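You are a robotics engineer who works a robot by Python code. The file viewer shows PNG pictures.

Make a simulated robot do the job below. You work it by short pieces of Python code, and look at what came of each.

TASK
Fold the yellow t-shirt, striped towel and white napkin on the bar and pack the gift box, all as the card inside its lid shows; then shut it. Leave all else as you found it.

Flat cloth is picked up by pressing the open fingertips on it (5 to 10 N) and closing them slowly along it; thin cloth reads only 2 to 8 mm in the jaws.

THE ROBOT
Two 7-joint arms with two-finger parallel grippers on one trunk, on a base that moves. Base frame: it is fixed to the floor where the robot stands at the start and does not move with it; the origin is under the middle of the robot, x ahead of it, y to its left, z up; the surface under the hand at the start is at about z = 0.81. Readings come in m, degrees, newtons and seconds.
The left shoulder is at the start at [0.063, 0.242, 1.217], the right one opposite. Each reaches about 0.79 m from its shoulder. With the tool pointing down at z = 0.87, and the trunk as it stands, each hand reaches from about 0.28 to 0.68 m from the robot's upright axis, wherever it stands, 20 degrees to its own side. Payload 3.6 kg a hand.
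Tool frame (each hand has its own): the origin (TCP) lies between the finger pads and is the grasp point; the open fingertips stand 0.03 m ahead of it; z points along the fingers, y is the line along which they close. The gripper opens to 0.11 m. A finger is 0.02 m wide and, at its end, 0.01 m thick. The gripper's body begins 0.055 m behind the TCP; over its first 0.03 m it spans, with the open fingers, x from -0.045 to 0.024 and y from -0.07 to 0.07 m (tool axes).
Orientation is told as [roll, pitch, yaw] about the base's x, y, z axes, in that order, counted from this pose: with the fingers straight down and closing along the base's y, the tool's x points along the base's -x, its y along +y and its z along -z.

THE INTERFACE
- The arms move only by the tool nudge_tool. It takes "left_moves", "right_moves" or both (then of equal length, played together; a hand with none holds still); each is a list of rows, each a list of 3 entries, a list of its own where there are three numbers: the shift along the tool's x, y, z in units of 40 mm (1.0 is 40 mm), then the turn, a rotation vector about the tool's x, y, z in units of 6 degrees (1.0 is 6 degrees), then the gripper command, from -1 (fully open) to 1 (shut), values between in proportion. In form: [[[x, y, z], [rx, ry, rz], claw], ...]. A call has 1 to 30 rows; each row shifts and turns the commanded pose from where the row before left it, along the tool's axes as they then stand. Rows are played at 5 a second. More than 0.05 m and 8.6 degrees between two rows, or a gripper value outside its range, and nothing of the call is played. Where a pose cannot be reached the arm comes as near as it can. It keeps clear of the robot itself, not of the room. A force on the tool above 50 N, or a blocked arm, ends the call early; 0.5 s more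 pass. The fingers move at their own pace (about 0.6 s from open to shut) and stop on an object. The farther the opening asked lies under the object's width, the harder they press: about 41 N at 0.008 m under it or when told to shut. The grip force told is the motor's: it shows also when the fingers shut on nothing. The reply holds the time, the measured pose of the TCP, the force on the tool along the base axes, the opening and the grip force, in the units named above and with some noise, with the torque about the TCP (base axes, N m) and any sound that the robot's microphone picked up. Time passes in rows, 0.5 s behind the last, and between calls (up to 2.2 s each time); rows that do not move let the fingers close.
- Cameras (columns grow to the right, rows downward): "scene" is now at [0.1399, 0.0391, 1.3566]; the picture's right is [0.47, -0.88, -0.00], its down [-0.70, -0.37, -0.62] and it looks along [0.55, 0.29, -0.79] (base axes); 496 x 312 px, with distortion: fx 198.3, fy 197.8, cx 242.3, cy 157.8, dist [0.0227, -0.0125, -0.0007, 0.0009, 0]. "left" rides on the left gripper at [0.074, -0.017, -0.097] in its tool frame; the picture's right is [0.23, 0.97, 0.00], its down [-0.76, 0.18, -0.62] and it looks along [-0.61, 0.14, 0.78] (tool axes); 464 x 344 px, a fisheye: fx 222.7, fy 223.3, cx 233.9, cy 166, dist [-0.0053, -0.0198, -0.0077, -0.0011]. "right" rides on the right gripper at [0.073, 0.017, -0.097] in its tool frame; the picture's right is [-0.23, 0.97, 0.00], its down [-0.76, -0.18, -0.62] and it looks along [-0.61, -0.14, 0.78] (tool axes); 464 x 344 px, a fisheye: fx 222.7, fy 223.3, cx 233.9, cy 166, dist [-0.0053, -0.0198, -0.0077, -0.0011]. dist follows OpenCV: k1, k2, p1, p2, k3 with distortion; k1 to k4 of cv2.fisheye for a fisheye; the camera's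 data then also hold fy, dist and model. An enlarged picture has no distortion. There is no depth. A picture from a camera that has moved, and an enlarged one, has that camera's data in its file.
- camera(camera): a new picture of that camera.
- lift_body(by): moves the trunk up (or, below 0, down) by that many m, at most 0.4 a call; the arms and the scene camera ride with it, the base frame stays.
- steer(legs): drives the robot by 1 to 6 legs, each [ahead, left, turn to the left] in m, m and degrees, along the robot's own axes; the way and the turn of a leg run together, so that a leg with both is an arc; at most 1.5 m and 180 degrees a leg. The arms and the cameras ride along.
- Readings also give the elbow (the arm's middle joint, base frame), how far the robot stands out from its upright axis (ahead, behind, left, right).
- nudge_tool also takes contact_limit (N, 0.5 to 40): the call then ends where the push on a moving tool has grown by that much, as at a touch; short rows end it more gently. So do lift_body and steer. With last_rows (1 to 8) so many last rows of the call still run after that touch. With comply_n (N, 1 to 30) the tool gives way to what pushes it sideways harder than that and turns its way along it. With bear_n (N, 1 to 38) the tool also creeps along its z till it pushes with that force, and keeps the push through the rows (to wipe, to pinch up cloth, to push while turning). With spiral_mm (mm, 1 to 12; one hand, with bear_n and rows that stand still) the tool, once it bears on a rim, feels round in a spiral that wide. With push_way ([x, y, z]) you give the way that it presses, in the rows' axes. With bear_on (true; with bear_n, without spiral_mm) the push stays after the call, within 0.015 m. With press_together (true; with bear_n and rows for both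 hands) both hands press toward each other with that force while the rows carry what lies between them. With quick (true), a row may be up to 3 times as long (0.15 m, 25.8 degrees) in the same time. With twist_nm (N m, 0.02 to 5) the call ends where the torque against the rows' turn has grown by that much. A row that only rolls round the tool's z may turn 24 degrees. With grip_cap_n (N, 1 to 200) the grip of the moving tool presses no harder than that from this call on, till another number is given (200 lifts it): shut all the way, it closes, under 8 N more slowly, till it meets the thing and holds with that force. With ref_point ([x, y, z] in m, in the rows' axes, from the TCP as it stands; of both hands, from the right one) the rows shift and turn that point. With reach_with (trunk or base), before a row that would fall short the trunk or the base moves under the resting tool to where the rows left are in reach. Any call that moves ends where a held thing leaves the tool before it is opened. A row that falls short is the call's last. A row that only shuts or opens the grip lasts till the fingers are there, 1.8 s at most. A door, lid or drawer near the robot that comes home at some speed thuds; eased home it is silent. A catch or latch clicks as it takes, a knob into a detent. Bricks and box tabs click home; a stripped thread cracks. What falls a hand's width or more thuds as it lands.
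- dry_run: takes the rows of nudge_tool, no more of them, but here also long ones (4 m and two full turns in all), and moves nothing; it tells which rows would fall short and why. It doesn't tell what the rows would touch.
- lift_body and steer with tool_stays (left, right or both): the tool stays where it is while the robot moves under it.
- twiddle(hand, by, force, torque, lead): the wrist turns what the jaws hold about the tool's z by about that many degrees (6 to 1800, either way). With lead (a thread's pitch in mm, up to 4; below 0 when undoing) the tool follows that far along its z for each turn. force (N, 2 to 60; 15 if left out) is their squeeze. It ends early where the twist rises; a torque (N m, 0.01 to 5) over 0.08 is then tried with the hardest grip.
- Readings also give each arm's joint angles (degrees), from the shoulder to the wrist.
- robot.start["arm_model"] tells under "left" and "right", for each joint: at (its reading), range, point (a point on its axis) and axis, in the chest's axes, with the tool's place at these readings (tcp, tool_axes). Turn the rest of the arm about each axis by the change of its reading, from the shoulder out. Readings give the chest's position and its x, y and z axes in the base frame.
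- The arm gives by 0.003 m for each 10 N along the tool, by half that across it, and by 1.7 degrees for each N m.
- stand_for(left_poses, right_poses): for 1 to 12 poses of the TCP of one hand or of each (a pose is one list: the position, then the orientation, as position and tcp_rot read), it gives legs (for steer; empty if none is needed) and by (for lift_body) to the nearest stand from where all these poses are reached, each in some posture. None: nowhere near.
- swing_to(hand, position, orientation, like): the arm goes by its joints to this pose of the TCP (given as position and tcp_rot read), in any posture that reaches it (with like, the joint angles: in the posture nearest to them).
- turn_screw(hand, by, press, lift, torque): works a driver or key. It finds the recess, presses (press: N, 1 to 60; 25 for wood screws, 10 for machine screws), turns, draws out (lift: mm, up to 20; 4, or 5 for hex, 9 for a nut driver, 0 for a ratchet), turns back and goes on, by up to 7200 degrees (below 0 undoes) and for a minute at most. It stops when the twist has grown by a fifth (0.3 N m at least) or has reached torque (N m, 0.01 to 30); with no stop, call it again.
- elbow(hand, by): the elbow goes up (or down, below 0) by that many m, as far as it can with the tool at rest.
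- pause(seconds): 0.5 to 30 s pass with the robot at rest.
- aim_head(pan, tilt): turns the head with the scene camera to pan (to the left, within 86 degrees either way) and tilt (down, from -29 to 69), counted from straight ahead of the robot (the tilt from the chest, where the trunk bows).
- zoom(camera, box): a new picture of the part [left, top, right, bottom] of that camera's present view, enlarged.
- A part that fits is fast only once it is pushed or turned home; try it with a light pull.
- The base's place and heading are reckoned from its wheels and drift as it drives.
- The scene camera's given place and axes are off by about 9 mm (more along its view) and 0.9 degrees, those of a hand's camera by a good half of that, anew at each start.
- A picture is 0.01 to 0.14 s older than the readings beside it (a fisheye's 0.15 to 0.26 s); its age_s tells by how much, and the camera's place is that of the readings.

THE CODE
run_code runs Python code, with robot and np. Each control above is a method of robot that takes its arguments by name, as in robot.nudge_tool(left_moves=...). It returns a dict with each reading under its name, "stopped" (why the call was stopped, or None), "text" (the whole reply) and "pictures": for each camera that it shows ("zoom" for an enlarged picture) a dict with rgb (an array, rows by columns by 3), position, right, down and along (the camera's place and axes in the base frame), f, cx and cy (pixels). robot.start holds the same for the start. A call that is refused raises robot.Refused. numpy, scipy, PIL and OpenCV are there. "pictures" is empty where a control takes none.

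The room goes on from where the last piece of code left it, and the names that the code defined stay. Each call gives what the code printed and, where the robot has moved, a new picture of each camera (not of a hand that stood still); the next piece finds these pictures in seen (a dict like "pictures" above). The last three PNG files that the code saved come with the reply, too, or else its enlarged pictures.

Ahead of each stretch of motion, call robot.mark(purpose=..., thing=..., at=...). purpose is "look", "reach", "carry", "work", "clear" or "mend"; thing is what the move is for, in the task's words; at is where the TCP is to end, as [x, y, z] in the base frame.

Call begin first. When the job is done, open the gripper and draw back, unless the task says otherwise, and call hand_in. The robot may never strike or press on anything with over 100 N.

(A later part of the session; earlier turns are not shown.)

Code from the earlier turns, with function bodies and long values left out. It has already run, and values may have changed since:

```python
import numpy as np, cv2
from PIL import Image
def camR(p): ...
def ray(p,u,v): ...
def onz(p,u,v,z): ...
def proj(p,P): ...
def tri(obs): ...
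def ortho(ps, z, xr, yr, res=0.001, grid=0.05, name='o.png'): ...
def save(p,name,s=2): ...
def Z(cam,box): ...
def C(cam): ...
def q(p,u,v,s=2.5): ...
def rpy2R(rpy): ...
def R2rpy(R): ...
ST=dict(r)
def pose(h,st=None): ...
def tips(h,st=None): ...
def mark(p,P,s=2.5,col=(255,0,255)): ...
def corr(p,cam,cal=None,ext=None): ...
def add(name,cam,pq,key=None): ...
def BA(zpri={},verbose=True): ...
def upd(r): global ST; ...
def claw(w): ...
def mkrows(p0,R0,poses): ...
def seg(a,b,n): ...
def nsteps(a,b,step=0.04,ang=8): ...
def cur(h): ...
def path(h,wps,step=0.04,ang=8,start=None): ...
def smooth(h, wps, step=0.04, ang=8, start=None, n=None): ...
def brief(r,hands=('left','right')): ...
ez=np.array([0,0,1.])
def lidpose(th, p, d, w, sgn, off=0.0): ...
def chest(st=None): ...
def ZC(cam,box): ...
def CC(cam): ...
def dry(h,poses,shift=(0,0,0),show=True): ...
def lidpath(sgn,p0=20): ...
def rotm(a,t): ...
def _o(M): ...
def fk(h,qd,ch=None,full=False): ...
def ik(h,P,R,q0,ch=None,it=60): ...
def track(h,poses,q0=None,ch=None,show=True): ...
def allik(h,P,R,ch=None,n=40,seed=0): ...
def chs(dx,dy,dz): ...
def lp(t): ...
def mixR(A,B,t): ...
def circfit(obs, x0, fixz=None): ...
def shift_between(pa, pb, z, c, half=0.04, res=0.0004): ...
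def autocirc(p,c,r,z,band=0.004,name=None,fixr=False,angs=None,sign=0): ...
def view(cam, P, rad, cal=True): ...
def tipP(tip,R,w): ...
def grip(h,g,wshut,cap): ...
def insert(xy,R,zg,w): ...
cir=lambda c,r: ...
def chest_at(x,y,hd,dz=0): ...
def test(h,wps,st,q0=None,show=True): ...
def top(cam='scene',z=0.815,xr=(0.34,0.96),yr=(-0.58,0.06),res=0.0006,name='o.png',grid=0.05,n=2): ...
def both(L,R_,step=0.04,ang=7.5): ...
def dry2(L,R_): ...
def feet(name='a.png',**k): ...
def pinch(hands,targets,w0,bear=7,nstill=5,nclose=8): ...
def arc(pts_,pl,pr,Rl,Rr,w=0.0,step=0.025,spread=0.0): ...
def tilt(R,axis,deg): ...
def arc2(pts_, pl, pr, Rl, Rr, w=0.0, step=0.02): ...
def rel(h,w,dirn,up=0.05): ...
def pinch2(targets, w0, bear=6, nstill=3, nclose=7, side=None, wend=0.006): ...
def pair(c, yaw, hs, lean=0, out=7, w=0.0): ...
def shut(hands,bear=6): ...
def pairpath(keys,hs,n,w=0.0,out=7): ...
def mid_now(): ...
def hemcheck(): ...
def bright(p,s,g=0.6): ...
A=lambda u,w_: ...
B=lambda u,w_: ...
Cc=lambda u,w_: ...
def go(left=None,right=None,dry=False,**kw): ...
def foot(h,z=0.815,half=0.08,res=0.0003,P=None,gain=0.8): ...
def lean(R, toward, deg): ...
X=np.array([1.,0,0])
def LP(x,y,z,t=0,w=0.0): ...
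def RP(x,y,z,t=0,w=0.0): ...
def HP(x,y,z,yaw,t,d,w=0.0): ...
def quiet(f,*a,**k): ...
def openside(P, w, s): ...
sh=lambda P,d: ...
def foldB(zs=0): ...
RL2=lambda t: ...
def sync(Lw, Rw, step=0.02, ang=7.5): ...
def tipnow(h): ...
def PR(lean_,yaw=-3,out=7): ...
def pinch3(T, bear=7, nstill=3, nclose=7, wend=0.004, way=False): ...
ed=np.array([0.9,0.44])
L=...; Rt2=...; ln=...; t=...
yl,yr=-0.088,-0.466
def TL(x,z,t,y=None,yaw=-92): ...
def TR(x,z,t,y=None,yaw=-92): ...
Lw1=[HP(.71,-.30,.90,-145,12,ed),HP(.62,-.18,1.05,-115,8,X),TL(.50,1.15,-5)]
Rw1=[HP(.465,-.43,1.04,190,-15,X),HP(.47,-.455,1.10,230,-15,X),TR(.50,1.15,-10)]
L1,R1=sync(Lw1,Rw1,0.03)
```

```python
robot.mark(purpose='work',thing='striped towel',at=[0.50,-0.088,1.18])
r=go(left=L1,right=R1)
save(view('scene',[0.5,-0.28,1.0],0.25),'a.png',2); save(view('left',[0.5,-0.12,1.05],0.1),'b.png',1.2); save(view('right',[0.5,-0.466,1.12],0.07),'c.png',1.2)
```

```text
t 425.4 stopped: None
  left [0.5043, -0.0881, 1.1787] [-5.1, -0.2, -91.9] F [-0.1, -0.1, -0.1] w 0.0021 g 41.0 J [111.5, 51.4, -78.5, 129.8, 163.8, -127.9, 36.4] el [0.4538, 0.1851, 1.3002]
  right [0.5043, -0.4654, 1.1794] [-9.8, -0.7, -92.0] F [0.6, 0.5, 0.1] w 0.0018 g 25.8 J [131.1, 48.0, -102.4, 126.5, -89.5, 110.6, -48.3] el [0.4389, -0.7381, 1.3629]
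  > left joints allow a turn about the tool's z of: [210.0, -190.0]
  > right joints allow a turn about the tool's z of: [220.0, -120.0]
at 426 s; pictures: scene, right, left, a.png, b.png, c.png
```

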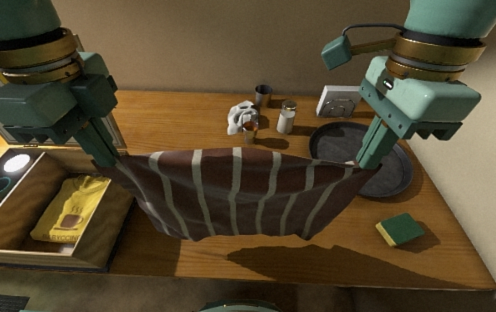

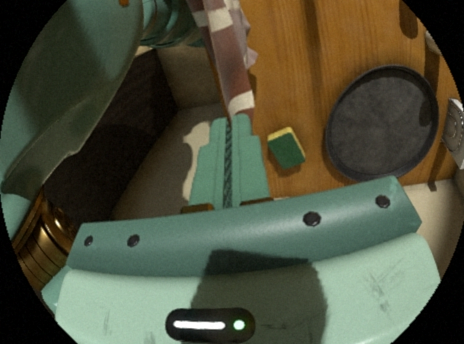

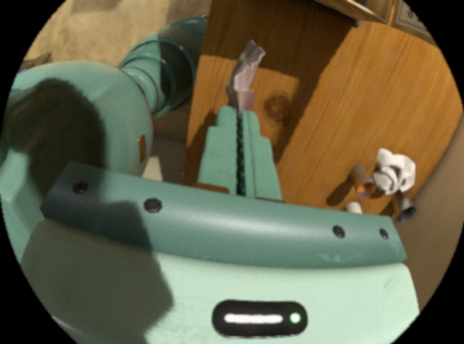

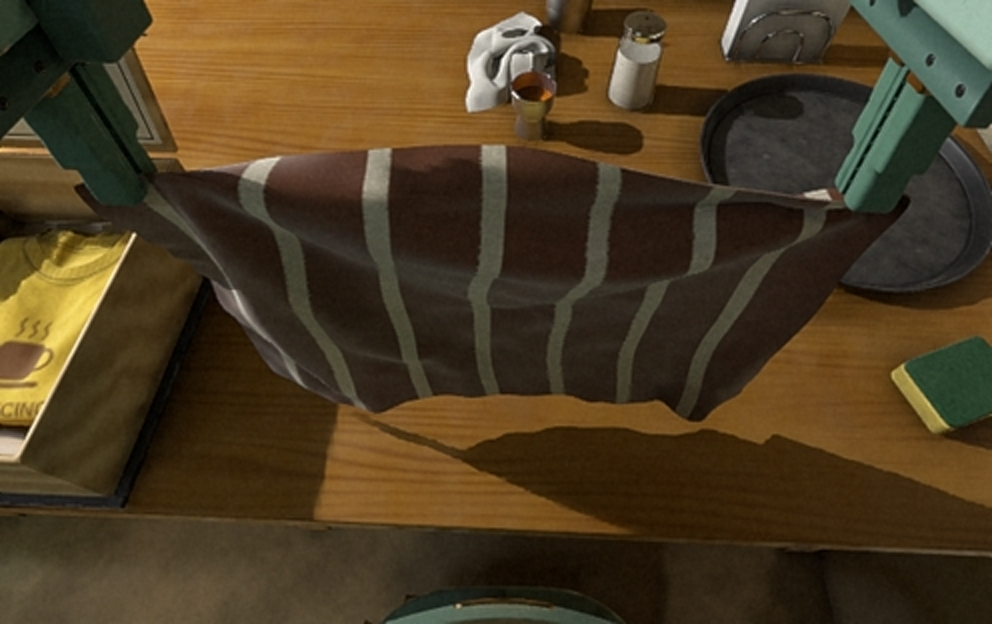

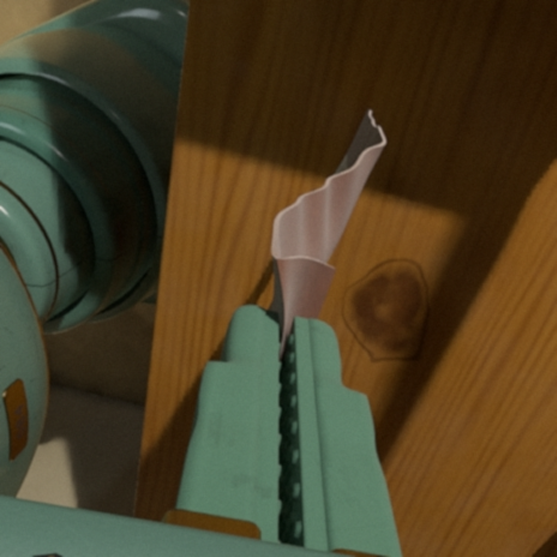

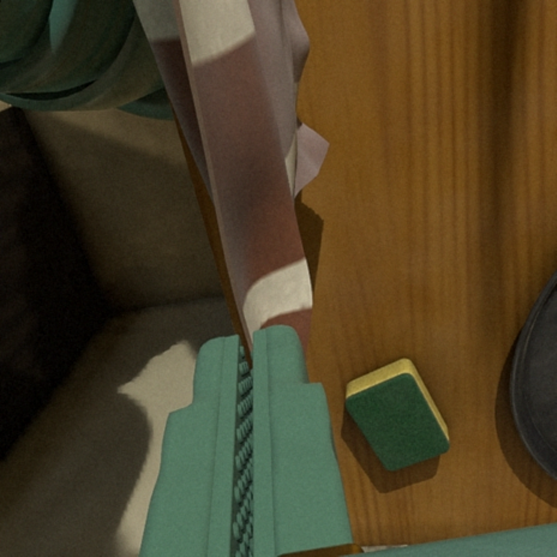

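```python
yl,yr=-0.083,-0.472
ks=[(.47,1.135,-15),(.49,1.10,-14),(.58,1.04,-6),(.68,.965,5),(.765,.90,15)]
L2,R2=sync([TL(*k) for k in ks],[TR(*k) for k in ks],0.025); t=dry2(L2,R2)
if 'every' in t:
    robot.mark(purpose='work',thing='striped towel',at=[0.757,-0.083,0.93])
    r=go(left=L2,right=R2)
    top('scene',z=0.813,xr=(0.36,0.90),yr=(-0.58,0.04),name='o.png',grid=0.05)
```

```text
every row is in reach
t 432.2 stopped: None
  left [0.7562, -0.0827, 0.929] [14.7, 0.9, -92.2] F [-0.1, -0.5, -0.1] w 0.0021 g 41.1 J [85.6, 35.6, -97.1, 85.9, 92.5, -80.2, -13.9] el [0.5109, 0.1172, 1.1851]
  right [0.7577, -0.4703, 0.9283] [14.9, 0.8, -91.7] F [-0.8, 0.8, 0.3] w 0.0018 g 25.4 J [95.4, 32.1, -112.5, 85.5, -121.3, 68.8, -47.5] el [0.5259, -0.667, 1.223]
  > left joints allow a turn about the tool's z of: [150.0, -180.0]
  > right joints allow a turn about the tool's z of: [240.0, -130.0]
at 432 s; pictures: scene, right, left, o.png
```

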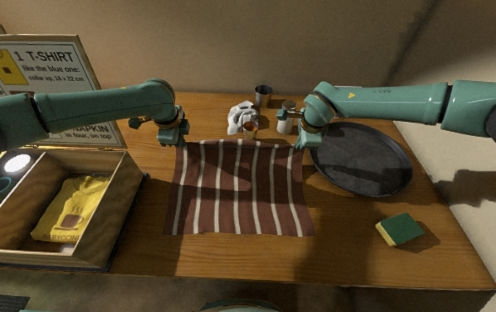

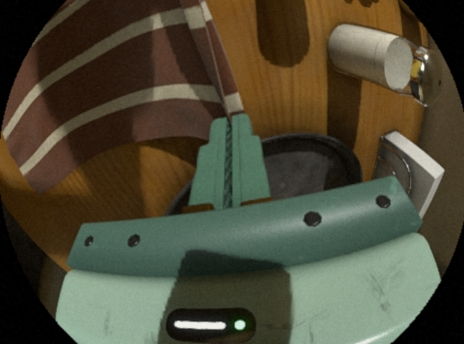

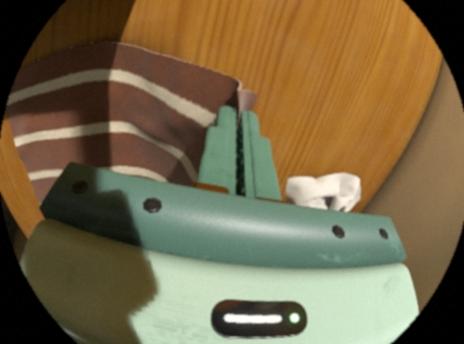

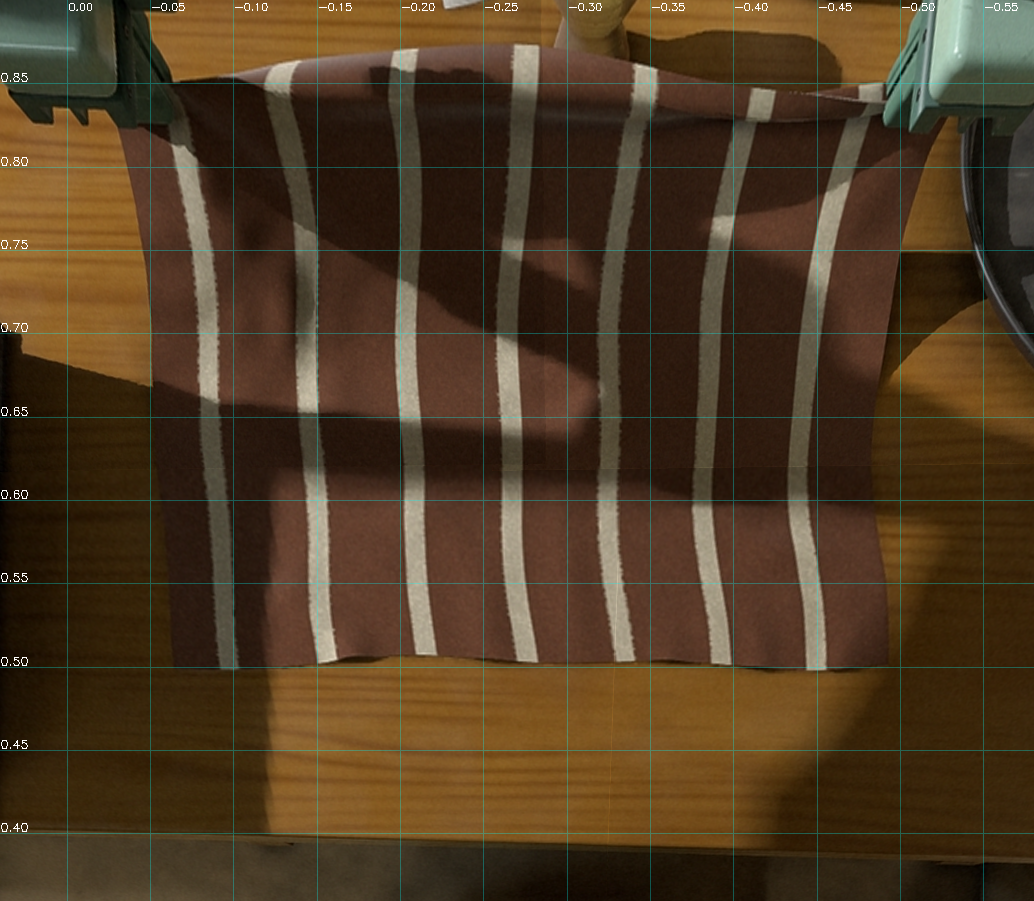

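```python
ksL=[(.70,.925,18,-.087),(.625,.91,24,-.091),(.57,.865,30,-.095),(.540,.826,34,-.096)]
ksR=[(.695,.925,15,-.474),(.618,.912,15,-.477),(.56,.867,15,-.480),(.530,.826,15,-.481)]
L2,R2=sync([TL(*k) for k in ksL],[TR(*k) for k in ksR],0.02); t=dry2(L2,R2)
if 'every' in t:
    robot.mark(purpose='work',thing='striped towel',at=[0.523,-0.096,0.851])
    r=go(left=L2,right=R2)
    top('scene',z=0.816,xr=(0.40,0.76),yr=(-0.56,0.02),name='o.png',grid=0.05)
    save(view('left',[0.54,-0.09,0.82],0.06),'b.png',1.2); save(view('right',[0.53,-0.47,0.82],0.06),'c.png',1.2)
```

```text
every row is in reach
t 436.1 stopped: None
  left [0.5234, -0.0967, 0.8503] [34.2, 0.9, -91.3] F [-0.3, -0.4, 0.3] w 0.0021 g 41.3 J [65.3, 48.2, -115.2, 134.0, 35.2, -97.6, 43.8] el [0.436, 0.1738, 1.1092]
  right [0.5219, -0.4801, 0.8558] [14.8, 0.7, -91.9] F [-0.4, 0.1, 0.8] w 0.0018 g 26.1 J [90.0, 44.4, -130.1, 131.2, -163.7, 76.1, -4.1] el [0.483, -0.7269, 1.192]
  > left joints allow a turn about the tool's z of: [240.0, -230.0]
  > right joints allow a turn about the tool's z of: [180.0, -180.0]
at 436 s; pictures: scene, right, left, o.png, b.png, c.png
```

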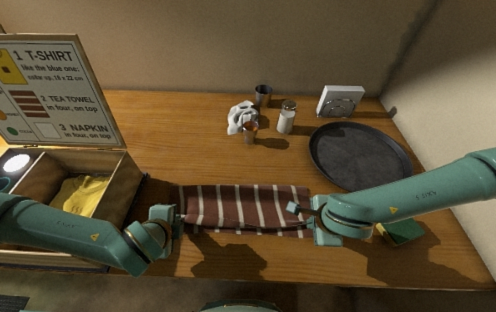

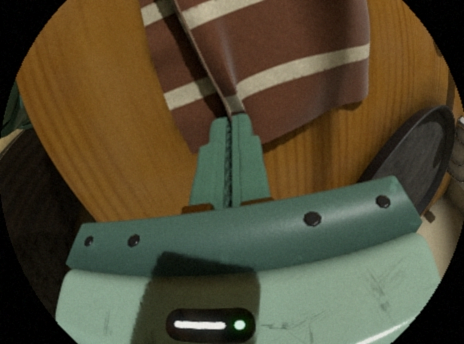

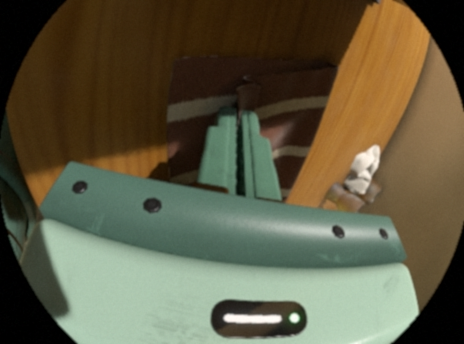

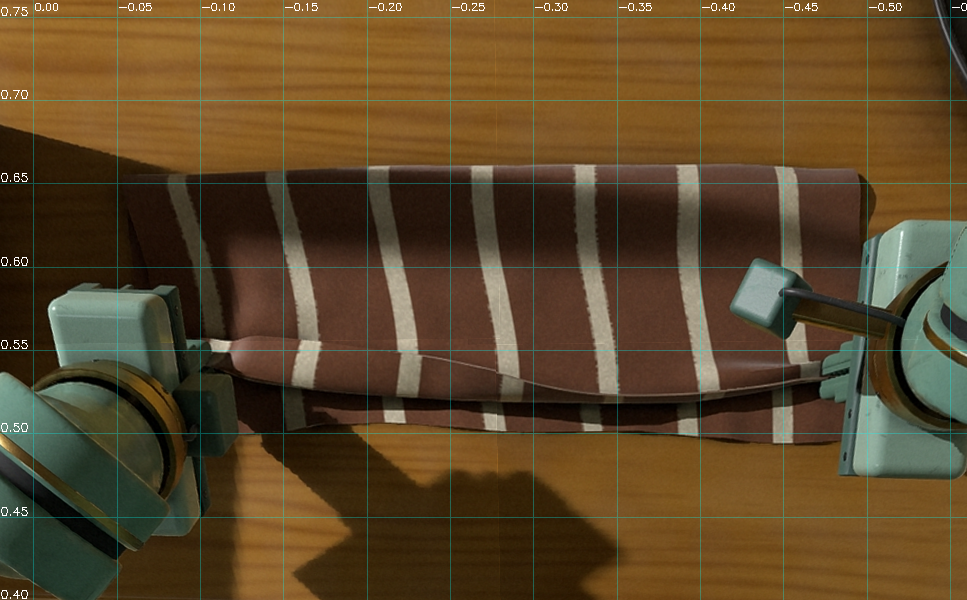

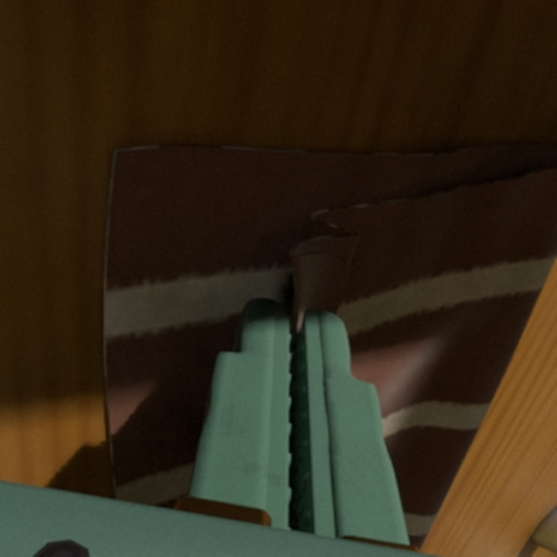

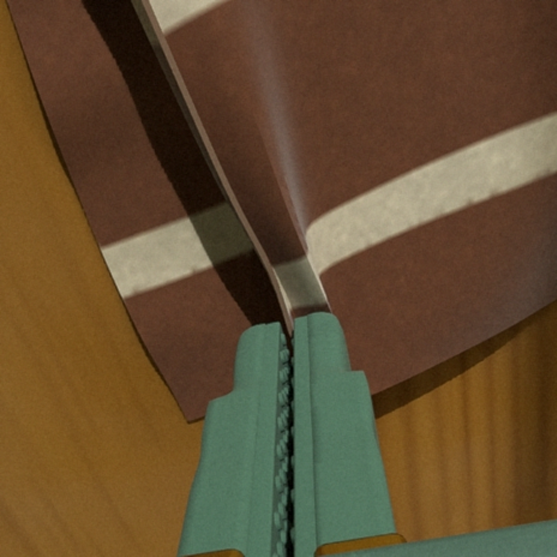

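```python
a=sh(cur('left'),[0.001,0.008,0.001]); b=TR(.526,.828,12,-.474)
L=[a]+[sh(openside(a,w,-1),ez*dz) for w,dz in((0.018,0.002),(0.036,0.004),(0.052,0.006),(0.052,0.006))]
R_=[b]+[sh(openside(b,w,-1),ez*dz) for w,dz in((0.018,0.003),(0.036,0.007),(0.046,0.010),(0.046,0.010))]
Lw=[sh(L[-1],[-0.014,0,0.02]),HP(.53,-.11,.905,-85,22,X,0.045)]; Rw=[sh(R_[-1],[-0.008,0,0.02]),HP(.55,-.475,.905,-100,8,X,0.04)]
L+=smooth('left',Lw,start=L[-1],n=5); R_+=smooth('right',Rw,start=R_[-1],n=5); t=dry2(L,R_)
if 'every' in t:
    robot.mark(purpose='clear',thing='striped towel',at=list(np.round(L[-1][0],3)))
    r=go(left=L,right=R_)
    top('scene',z=0.816,xr=(0.40,0.76),yr=(-0.56,0.02),name='o.png',grid=0.05)
    top('left',z=0.816,xr=(0.46,0.70),yr=(-0.2,-0.02),res=0.0004,name='b.png',grid=0.02); top('right',z=0.816,xr=(0.46,0.70),yr=(-0.54,-0.36),res=0.0004,name='c.png',grid=0.02)
```

```text
every row is in reach
t 438.8 stopped: None
  left [0.5182, -0.11, 0.9332] [21.8, -1.7, -85.4] F [-0.3, -0.2, 0.0] w 0.0441 g 0.0 J [78.4, 48.6, -105.4, 143.1, 71.1, -104.5, 47.7] el [0.461, 0.1743, 1.1602]
  right [0.5456, -0.4754, 0.9343] [8.1, 1.6, -100.2] F [-0.1, 0.1, 0.5] w 0.0403 g 0.1 J [100.8, 47.4, -121.2, 132.2, -138.5, 79.7, -11.5] el [0.478, -0.7371, 1.24]
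  > left joints allow a turn about the tool's z of: [240.0, -130.0]
  > right joints allow a turn about the tool's z of: [210.0, -180.0]
at 439 s; pictures: scene, right, left, o.png, b.png, c.png
```

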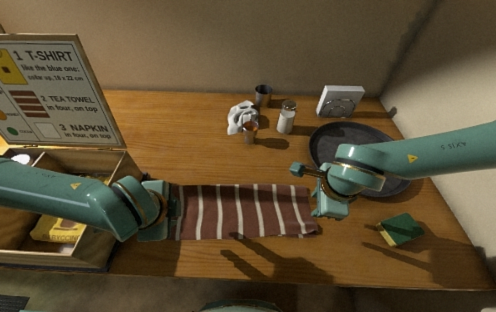

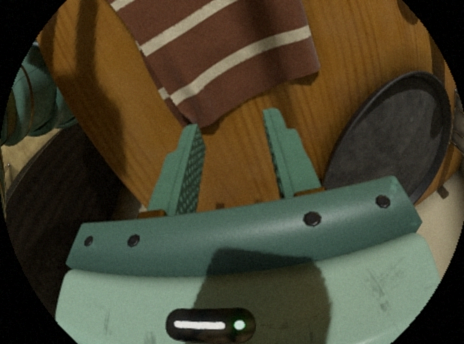

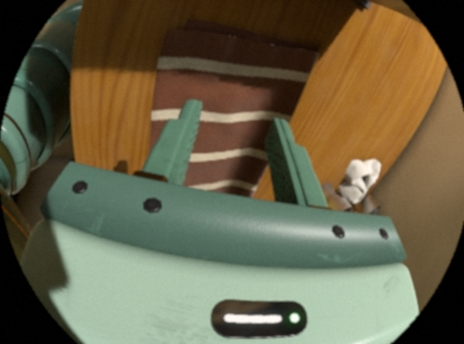

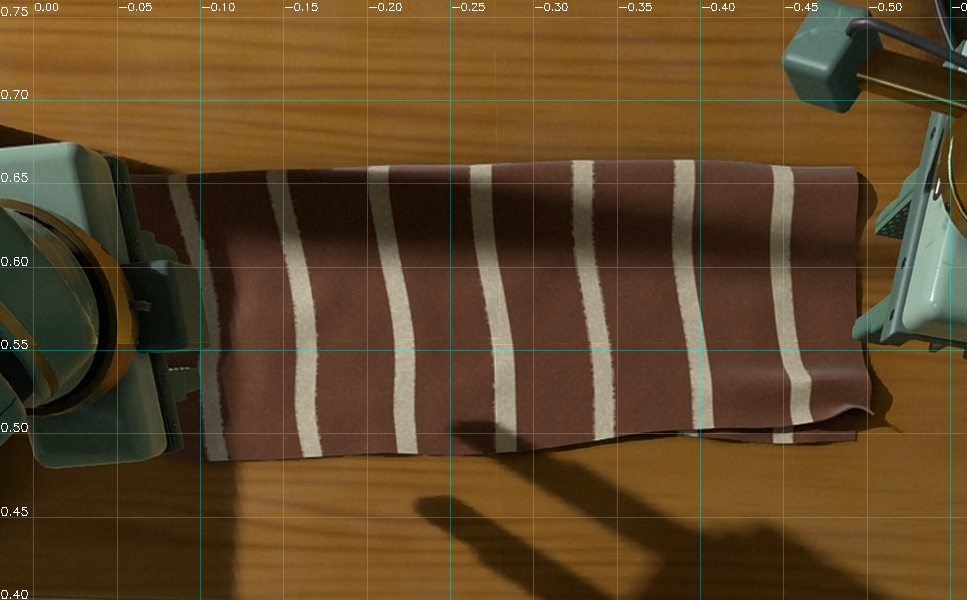

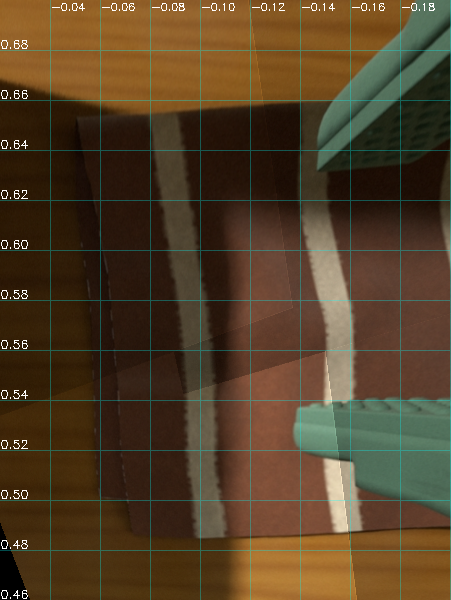

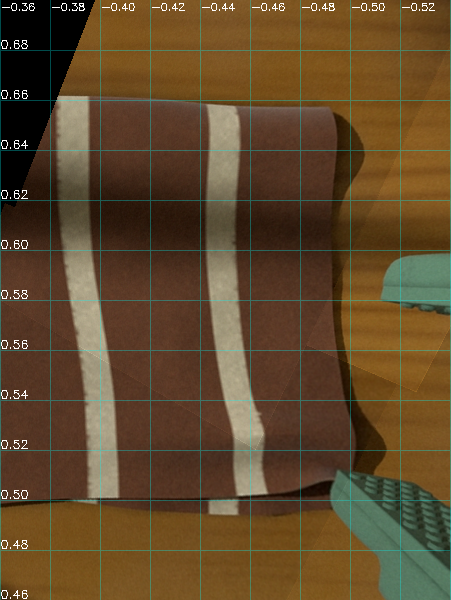

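```python
ra,rb=PR(0,yaw=0,out=7.5)
hl=tipP([.516,-.462,.862],ra,0.036); hr=tipP([.645,-.462,.862],rb,0.036)
Lw=[HP(.525,-.20,.905,-60,10,X,0.04),HP(.51,-.33,.895,-25,4,X,0.036),hl]
Rw=[HP(.60,-.48,.905,-125,4,X,0.04),HP(.65,-.475,.89,-160,-4,X,0.036),hr]
L,R_=sync(Lw,Rw,0.03); print(len(L))
t=dry2(L+[tipP([.516,-.467,.83],ra,0.036),tipP([.516,-.467,.811],ra,0.036)],R_+[tipP([.645,-.462,.83],rb,0.036),tipP([.645,-.462,.811],rb,0.036)])
```

```text
14
every row is in reach
at 439 s; pictures: scene
```

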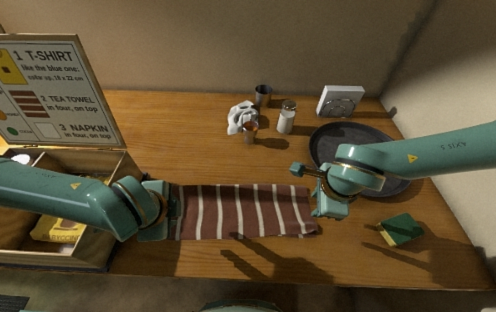

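```python
robot.mark(purpose='reach',thing='striped towel',at=[0.512,-0.467,0.842])
r=go(left=L,right=R_); feet('a.png',z=0.815)
```

```text
t 442.1 stopped: None
  left [0.5113, -0.4632, 0.8924] [0.2, -7.8, 0.0] F [-0.3, 0.2, -0.2] w 0.035 g 0.0 J [74.8, -20.9, -101.4, 75.9, 94.9, -100.6, 132.0] el [0.5069, -0.1792, 1.1302]
  right [0.6489, -0.4623, 0.8913] [0.0, -7.7, -179.8] F [0.5, 0.3, 0.5] w 0.0374 g 0.0 J [86.9, 34.8, -105.9, 92.0, -117.3, 87.3, 32.0] el [0.515, -0.679, 1.1861]
  > left joints allow a turn about the tool's z of: [300.0, -40.0]
  > right joints allow a turn about the tool's z of: [160.0, -210.0]
at 442 s; pictures: scene, right, left, a.png
```

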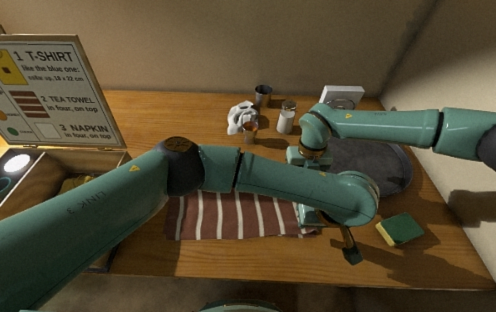

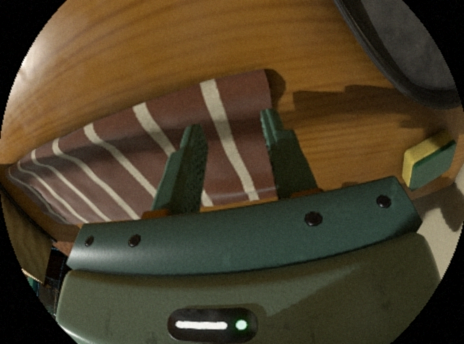

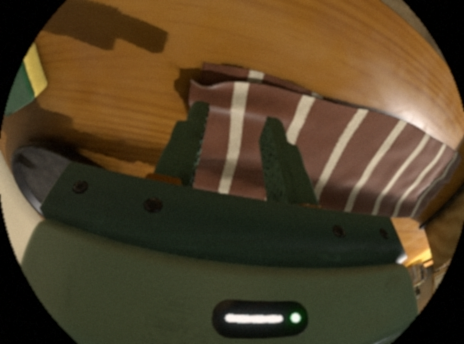

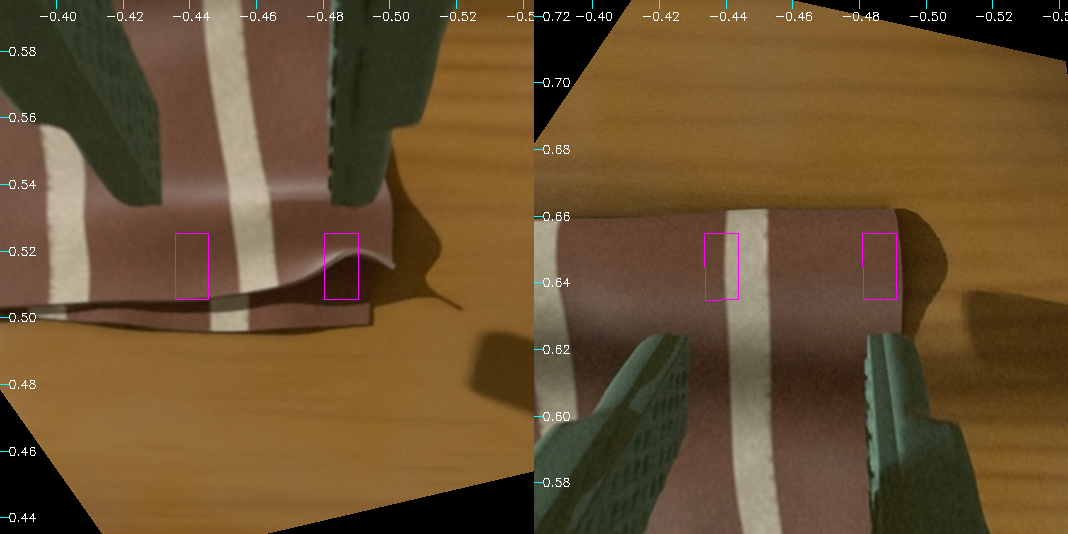

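```python
L,R_=both([tipP([.519,-.465,.828],ra,0.036)],[tipP([.648,-.462,.828],rb,0.036)],step=0.02); go(left=L,right=R_,quiet=True)
r=pinch3(dict(left=([.519,-.465,.819],ra,0.036,1),right=([.648,-.462,.82],rb,0.036,-1)),bear=7,wend=0.005); print(r['stopped'])
if r['stopped']: shut(['left','right'])
tl0,tr0=tipnow('left'),tipnow('right'); print(tl0,tr0)
if ST['left_width']>0.002 and ST['right_width']>0.002:
    Lw=[];Rw=[]
    for d,ln in [((0,0.003,0.025),0),((0,0.022,0.062),-4),((0,0.06,0.09),-10)]:
        a,b=PR(ln,0,7.5); Lw.append(tipP(tl0+d,a,0)); Rw.append(tipP(tr0+d,b,0))
    L,R_=sync(Lw,Rw,0.016); L=[cur('left')]+L; R_=[cur('right')]+R_; t=dry2(L,R_)
    robot.mark(purpose='work',thing='striped towel',at=[0.515,-0.18,0.93])
    r=go(left=L,right=R_)
save(view('left',tipnow('left')-ez*0.02,0.08),'a.png',1.3); save(view('right',tipnow('right')-ez*0.02,0.08),'b.png',1.3)
```

```text
t 451.3 stopped: None
  left [0.5153, -0.45, 0.8416] [-0.3, -7.4, -0.2] F [0.7, -1.3, 8.2] w 0.0088 g 19.6 J [69.0, -18.7, -104.4, 72.7, 87.5, -94.3, 126.7] el [0.4989, -0.1681, 1.1]
  right [0.6514, -0.4466, 0.8456] [-0.2, -7.1, 179.9] F [0.5, -1.5, 6.9] w 0.0038 g 41.6 J [81.1, 30.4, -105.9, 85.7, -119.1, 82.5, 33.7] el [0.519, -0.6579, 1.157]
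  > left joints allow a turn about the tool's z of: [290.0, -50.0]
  > right joints allow a turn about the tool's z of: [160.0, -210.0]
None
[ 0.5192 -0.4502  0.8119] [ 0.6477 -0.4465  0.8158]
every row is in reach
t 453.6 stopped: None
  left [0.5161, -0.3837, 0.928] [-9.8, -7.3, 1.3] F [-0.2, 0.1, -0.4] w 0.0024 g 41.2 J [78.3, 0.3, -97.8, 104.5, 89.8, -95.7, 136.6] el [0.5429, -0.068, 1.1381]
  right [0.6524, -0.3807, 0.9325] [10.2, -7.6, 178.6] F [0.4, 0.3, 0.1] w 0.0038 g 40.4 J [93.3, 17.4, -108.2, 85.6, -118.4, 100.0, 38.1] el [0.5529, -0.5911, 1.213]
  > left joints allow a turn about the tool's z of: [310.0, -30.0]
  > right joints allow a turn about the tool's z of: [150.0, -210.0]
at 454 s; pictures: scene, right, left, a.png, b.png
```

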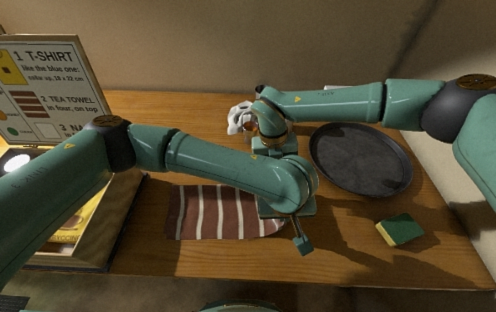

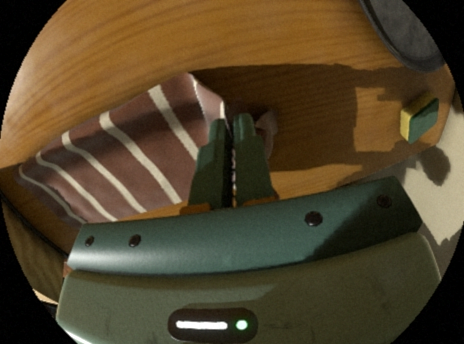

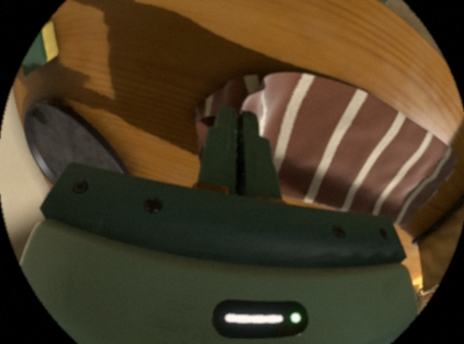

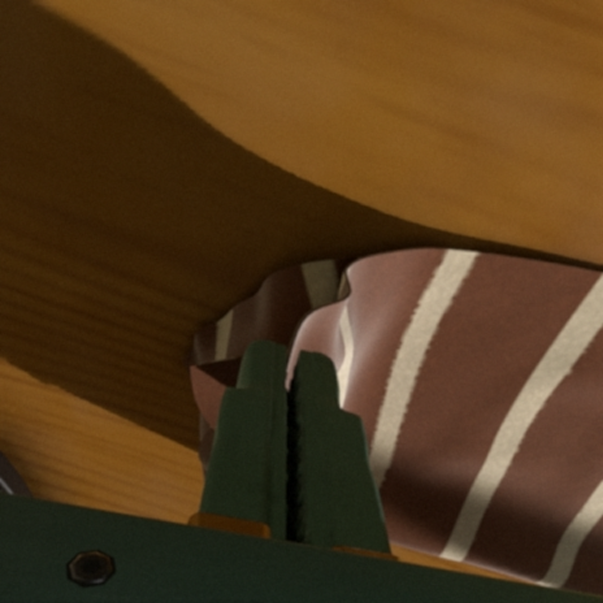

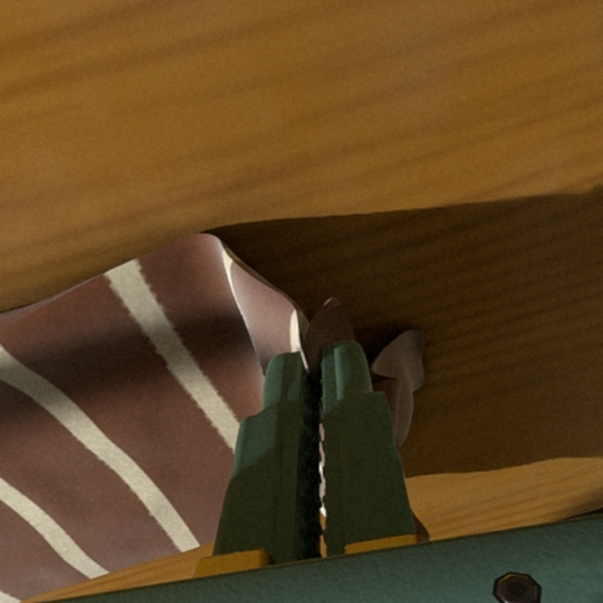

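```python
Lw=[];Rw=[]
for d,ln in [((0,0.022,0.06),-4),((0,0.002,0.028),0),((0,-0.002,0.008),0)]:
    a,b=PR(ln,0,7.5); Lw.append(tipP(tl0+d,a,0)); Rw.append(tipP(tr0+d,b,0))
L,R_=sync(Lw,Rw,0.018)
a=L[-1]
L+=[sh(openside(a,0.02,1),ez*0.003),sh(openside(a,0.046,1),ez*0.008),sh(openside(a,0.046,1),[0,0.003,0.018]),tipP([.521,-.461,.84],ra,0.046)]
t=dry2(L,R_+[R_[-1]]*4)
if 'every' in t:
    robot.mark(purpose='mend',thing='striped towel',at=[0.517,-0.461,0.842])
    r=go(left=L,right=R_); feet('a.png',z=0.815)
```

```text
every row is in reach
t 456.4 stopped: None
  left [0.5172, -0.4612, 0.8706] [-0.4, -7.5, 0.4] F [-0.2, -0.3, 0.1] w 0.0465 g 0.1 J [72.2, -20.4, -102.4, 73.2, 91.6, -97.4, 128.9] el [0.5031, -0.1769, 1.1171]
  right [0.6517, -0.4489, 0.8536] [0.0, -7.6, -179.9] F [0.4, 0.3, 0.7] w 0.0038 g 40.4 J [82.2, 30.9, -105.9, 86.6, -118.6, 83.8, 33.0] el [0.5199, -0.6611, 1.1621]
  > left joints allow a turn about the tool's z of: [300.0, -40.0]
  > right joints allow a turn about the tool's z of: [160.0, -210.0]
at 456 s; pictures: scene, right, left, a.png
```

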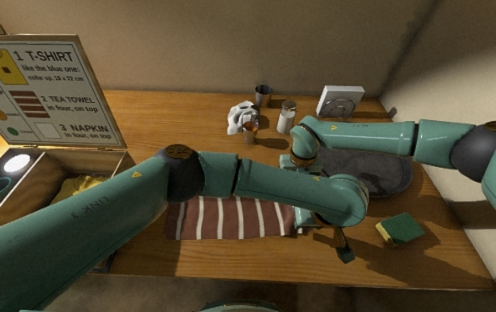

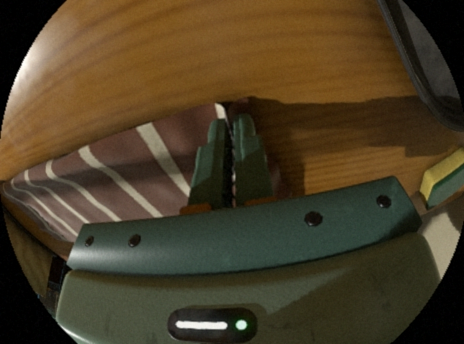

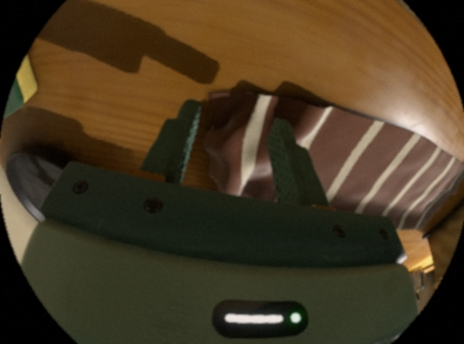

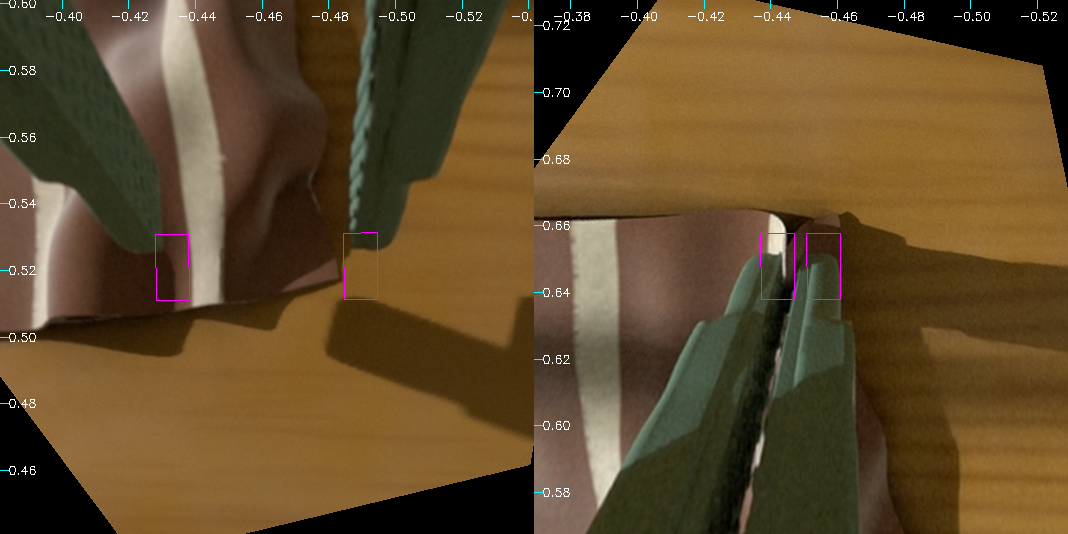

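```python
L=smooth('left',[tipP([.529,-.450,.836],ra,0.046),tipP([.53,-.449,.826],ra,0.046)],0.012); t=dry('left',L+[tipP([.53,-.449,.811],ra,0.046)])
if 'every' in t:
    go(left=L,quiet=True)
    r=pinch3(dict(left=([.53,-.449,.819],ra,0.046,0)),bear=8,wend=0.005); print(r['stopped'])
    if r['stopped'] or ST['left_grip_force']<30: shut(['left'],8)
    save(view('left',tipnow('left'),0.04),'a.png',1.5); print(tipnow('left'),tipnow('right'))
```

```text
every row is in reach
t 466.8 stopped: None
  left [0.5277, -0.4491, 0.8411] [0.4, -7.5, -0.2] F [-0.8, 1.9, 9.9] w 0.0046 g 4.6 J [69.1, -19.1, -103.8, 70.0, 88.0, -94.4, 124.3] el [0.4979, -0.17, 1.102]
  > left joints allow a turn about the tool's z of: [290.0, -50.0]
None
t 467.6 stopped: None
  left [0.5277, -0.4491, 0.8411] [0.4, -7.5, -0.2] F [-1.0, 1.7, 10.1] w 0.0046 g 4.7 J [69.1, -19.1, -103.8, 70.0, 88.0, -94.4, 124.3] el [0.4979, -0.17, 1.102]
  > left joints allow a turn about the tool's z of: [290.0, -50.0]
[ 0.5316 -0.4489  0.8114] [ 0.6473 -0.4488  0.8243]
at 468 s; pictures: scene, left, a.png
```

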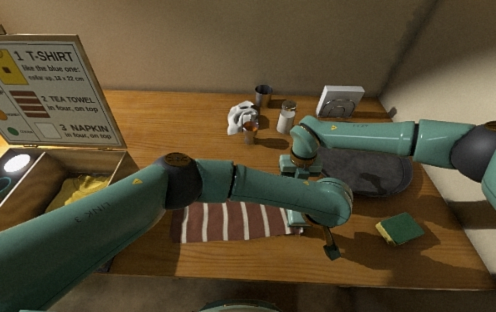

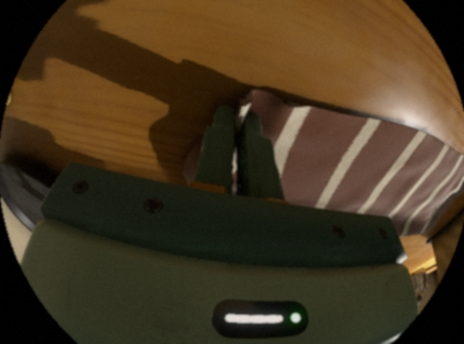

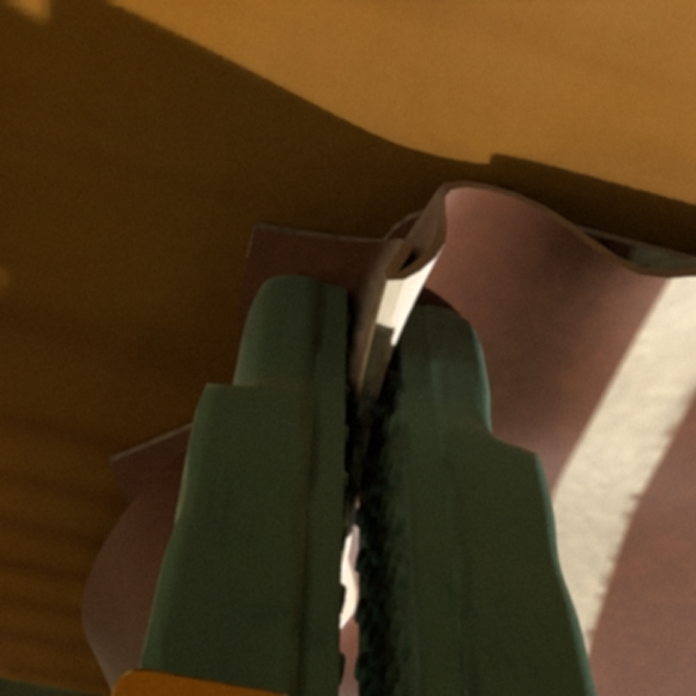

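```python
tl0,tr0=tipnow('left'),tipnow('right'); tr0[2]=0.815
Lw=[];Rw=[]
for d,ln in [((0,0.003,0.025),0),((0,0.022,0.062),-4),((0,0.06,0.09),-10)]:
    a,b=PR(ln,0,7.5); Lw.append(tipP(tl0+d,a,0)); Rw.append(tipP(tr0+d,b,0))
L,R_=sync(Lw,Rw,0.016); t=dry2(L,R_)
robot.mark(purpose='work',thing='striped towel',at=[0.527,-0.18,0.93])
r=go(left=L,right=R_)
save(view('left',tipnow('left')-ez*0.02,0.08),'a.png',1.3); save(view('right',tipnow('right')-ez*0.02,0.08),'b.png',1.3)
top('scene',z=0.816,xr=(0.40,0.76),yr=(-0.56,0.02),name='o.png',grid=0.05)
```

```text
every row is in reach
t 469.7 stopped: None
  left [0.5264, -0.3834, 0.9272] [-10.3, -7.8, 1.6] F [-0.1, 0.2, -0.3] w 0.0028 g 40.8 J [78.1, 0.9, -97.3, 103.5, 89.0, -95.0, 134.8] el [0.543, -0.0651, 1.1371]
  right [0.6511, -0.3838, 0.9346] [10.1, -7.3, 178.6] F [0.2, 0.4, 0.4] w 0.0038 g 40.7 J [93.5, 18.2, -108.0, 86.8, -118.7, 99.9, 38.6] el [0.552, -0.5949, 1.2149]
  > left joints allow a turn about the tool's z of: [300.0, -30.0]
  > right joints allow a turn about the tool's z of: [150.0, -210.0]
at 470 s; pictures: scene, right, left, a.png, b.png, o.png
```

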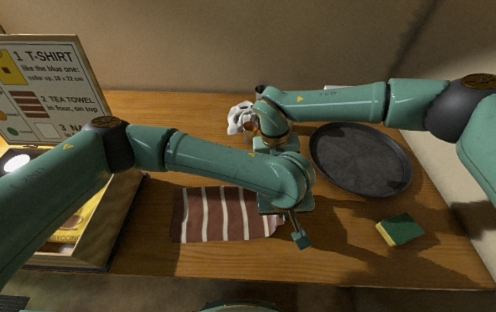

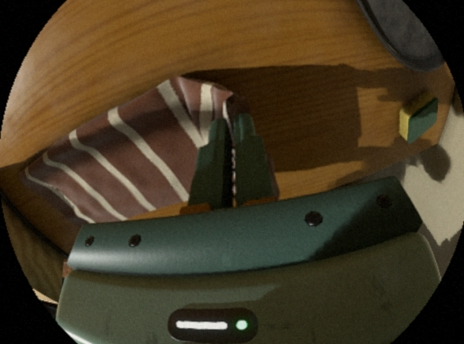

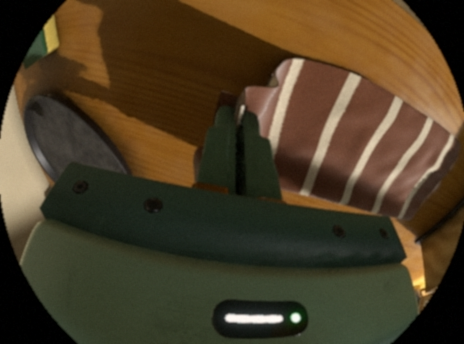

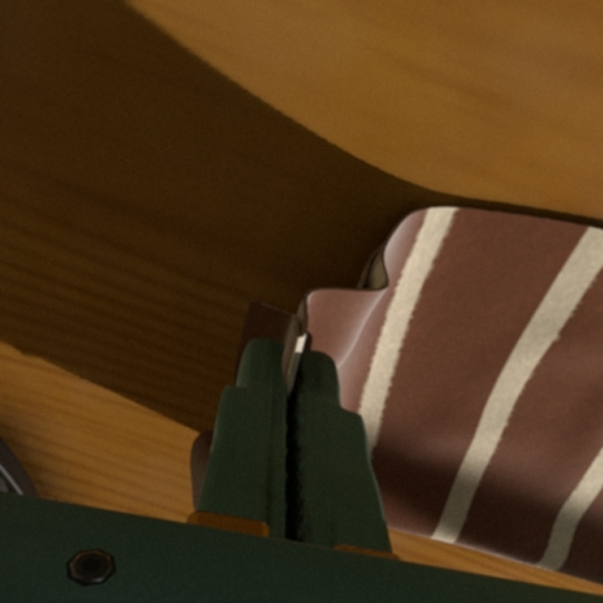

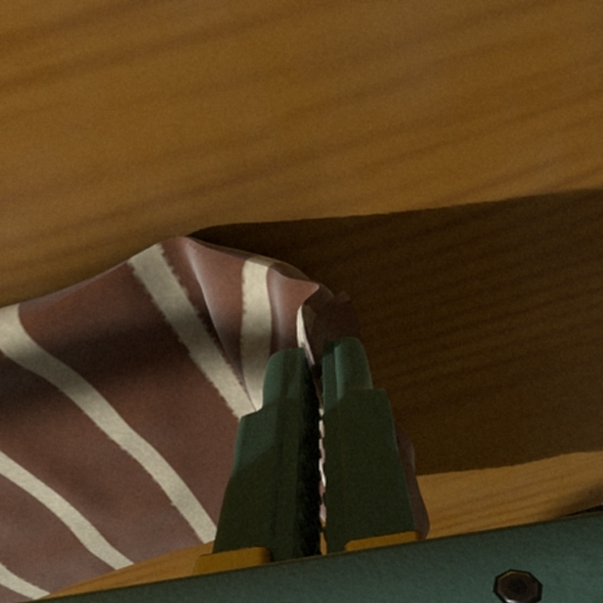

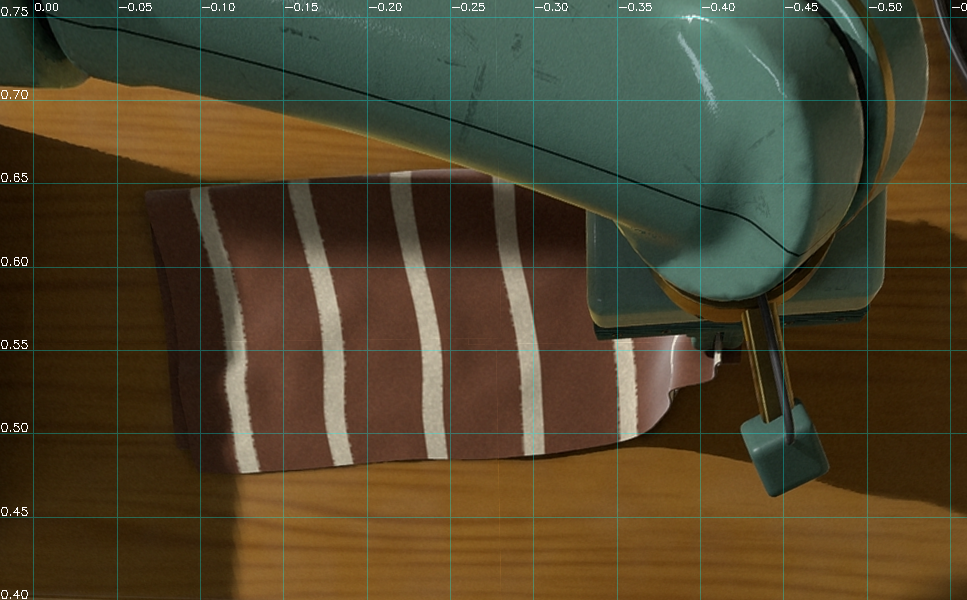

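```python
r=upd(robot.steer(legs=[[0,0.19,0]])); print(ST['robot x, y, heading'],r['stopped'],tipnow('left'),tipnow('right'))
top('scene',z=0.816,xr=(0.40,0.76),yr=(-0.40,0.02),name='o.png',grid=0.05)
top('left',z=0.816,xr=(0.44,0.68),yr=(-0.34,-0.02),res=0.0005,name='b.png',grid=0.02); top('right',z=0.816,xr=(0.44,0.68),yr=(-0.34,-0.02),res=0.0005,name='c.png',grid=0.02)
```

```text
[0.1858, -0.0961, 0.2] None [ 0.5277 -0.2019  0.8979] [ 0.6439 -0.2022  0.9049]
at 472 s; pictures: scene, right, left, o.png, b.png, c.png
```

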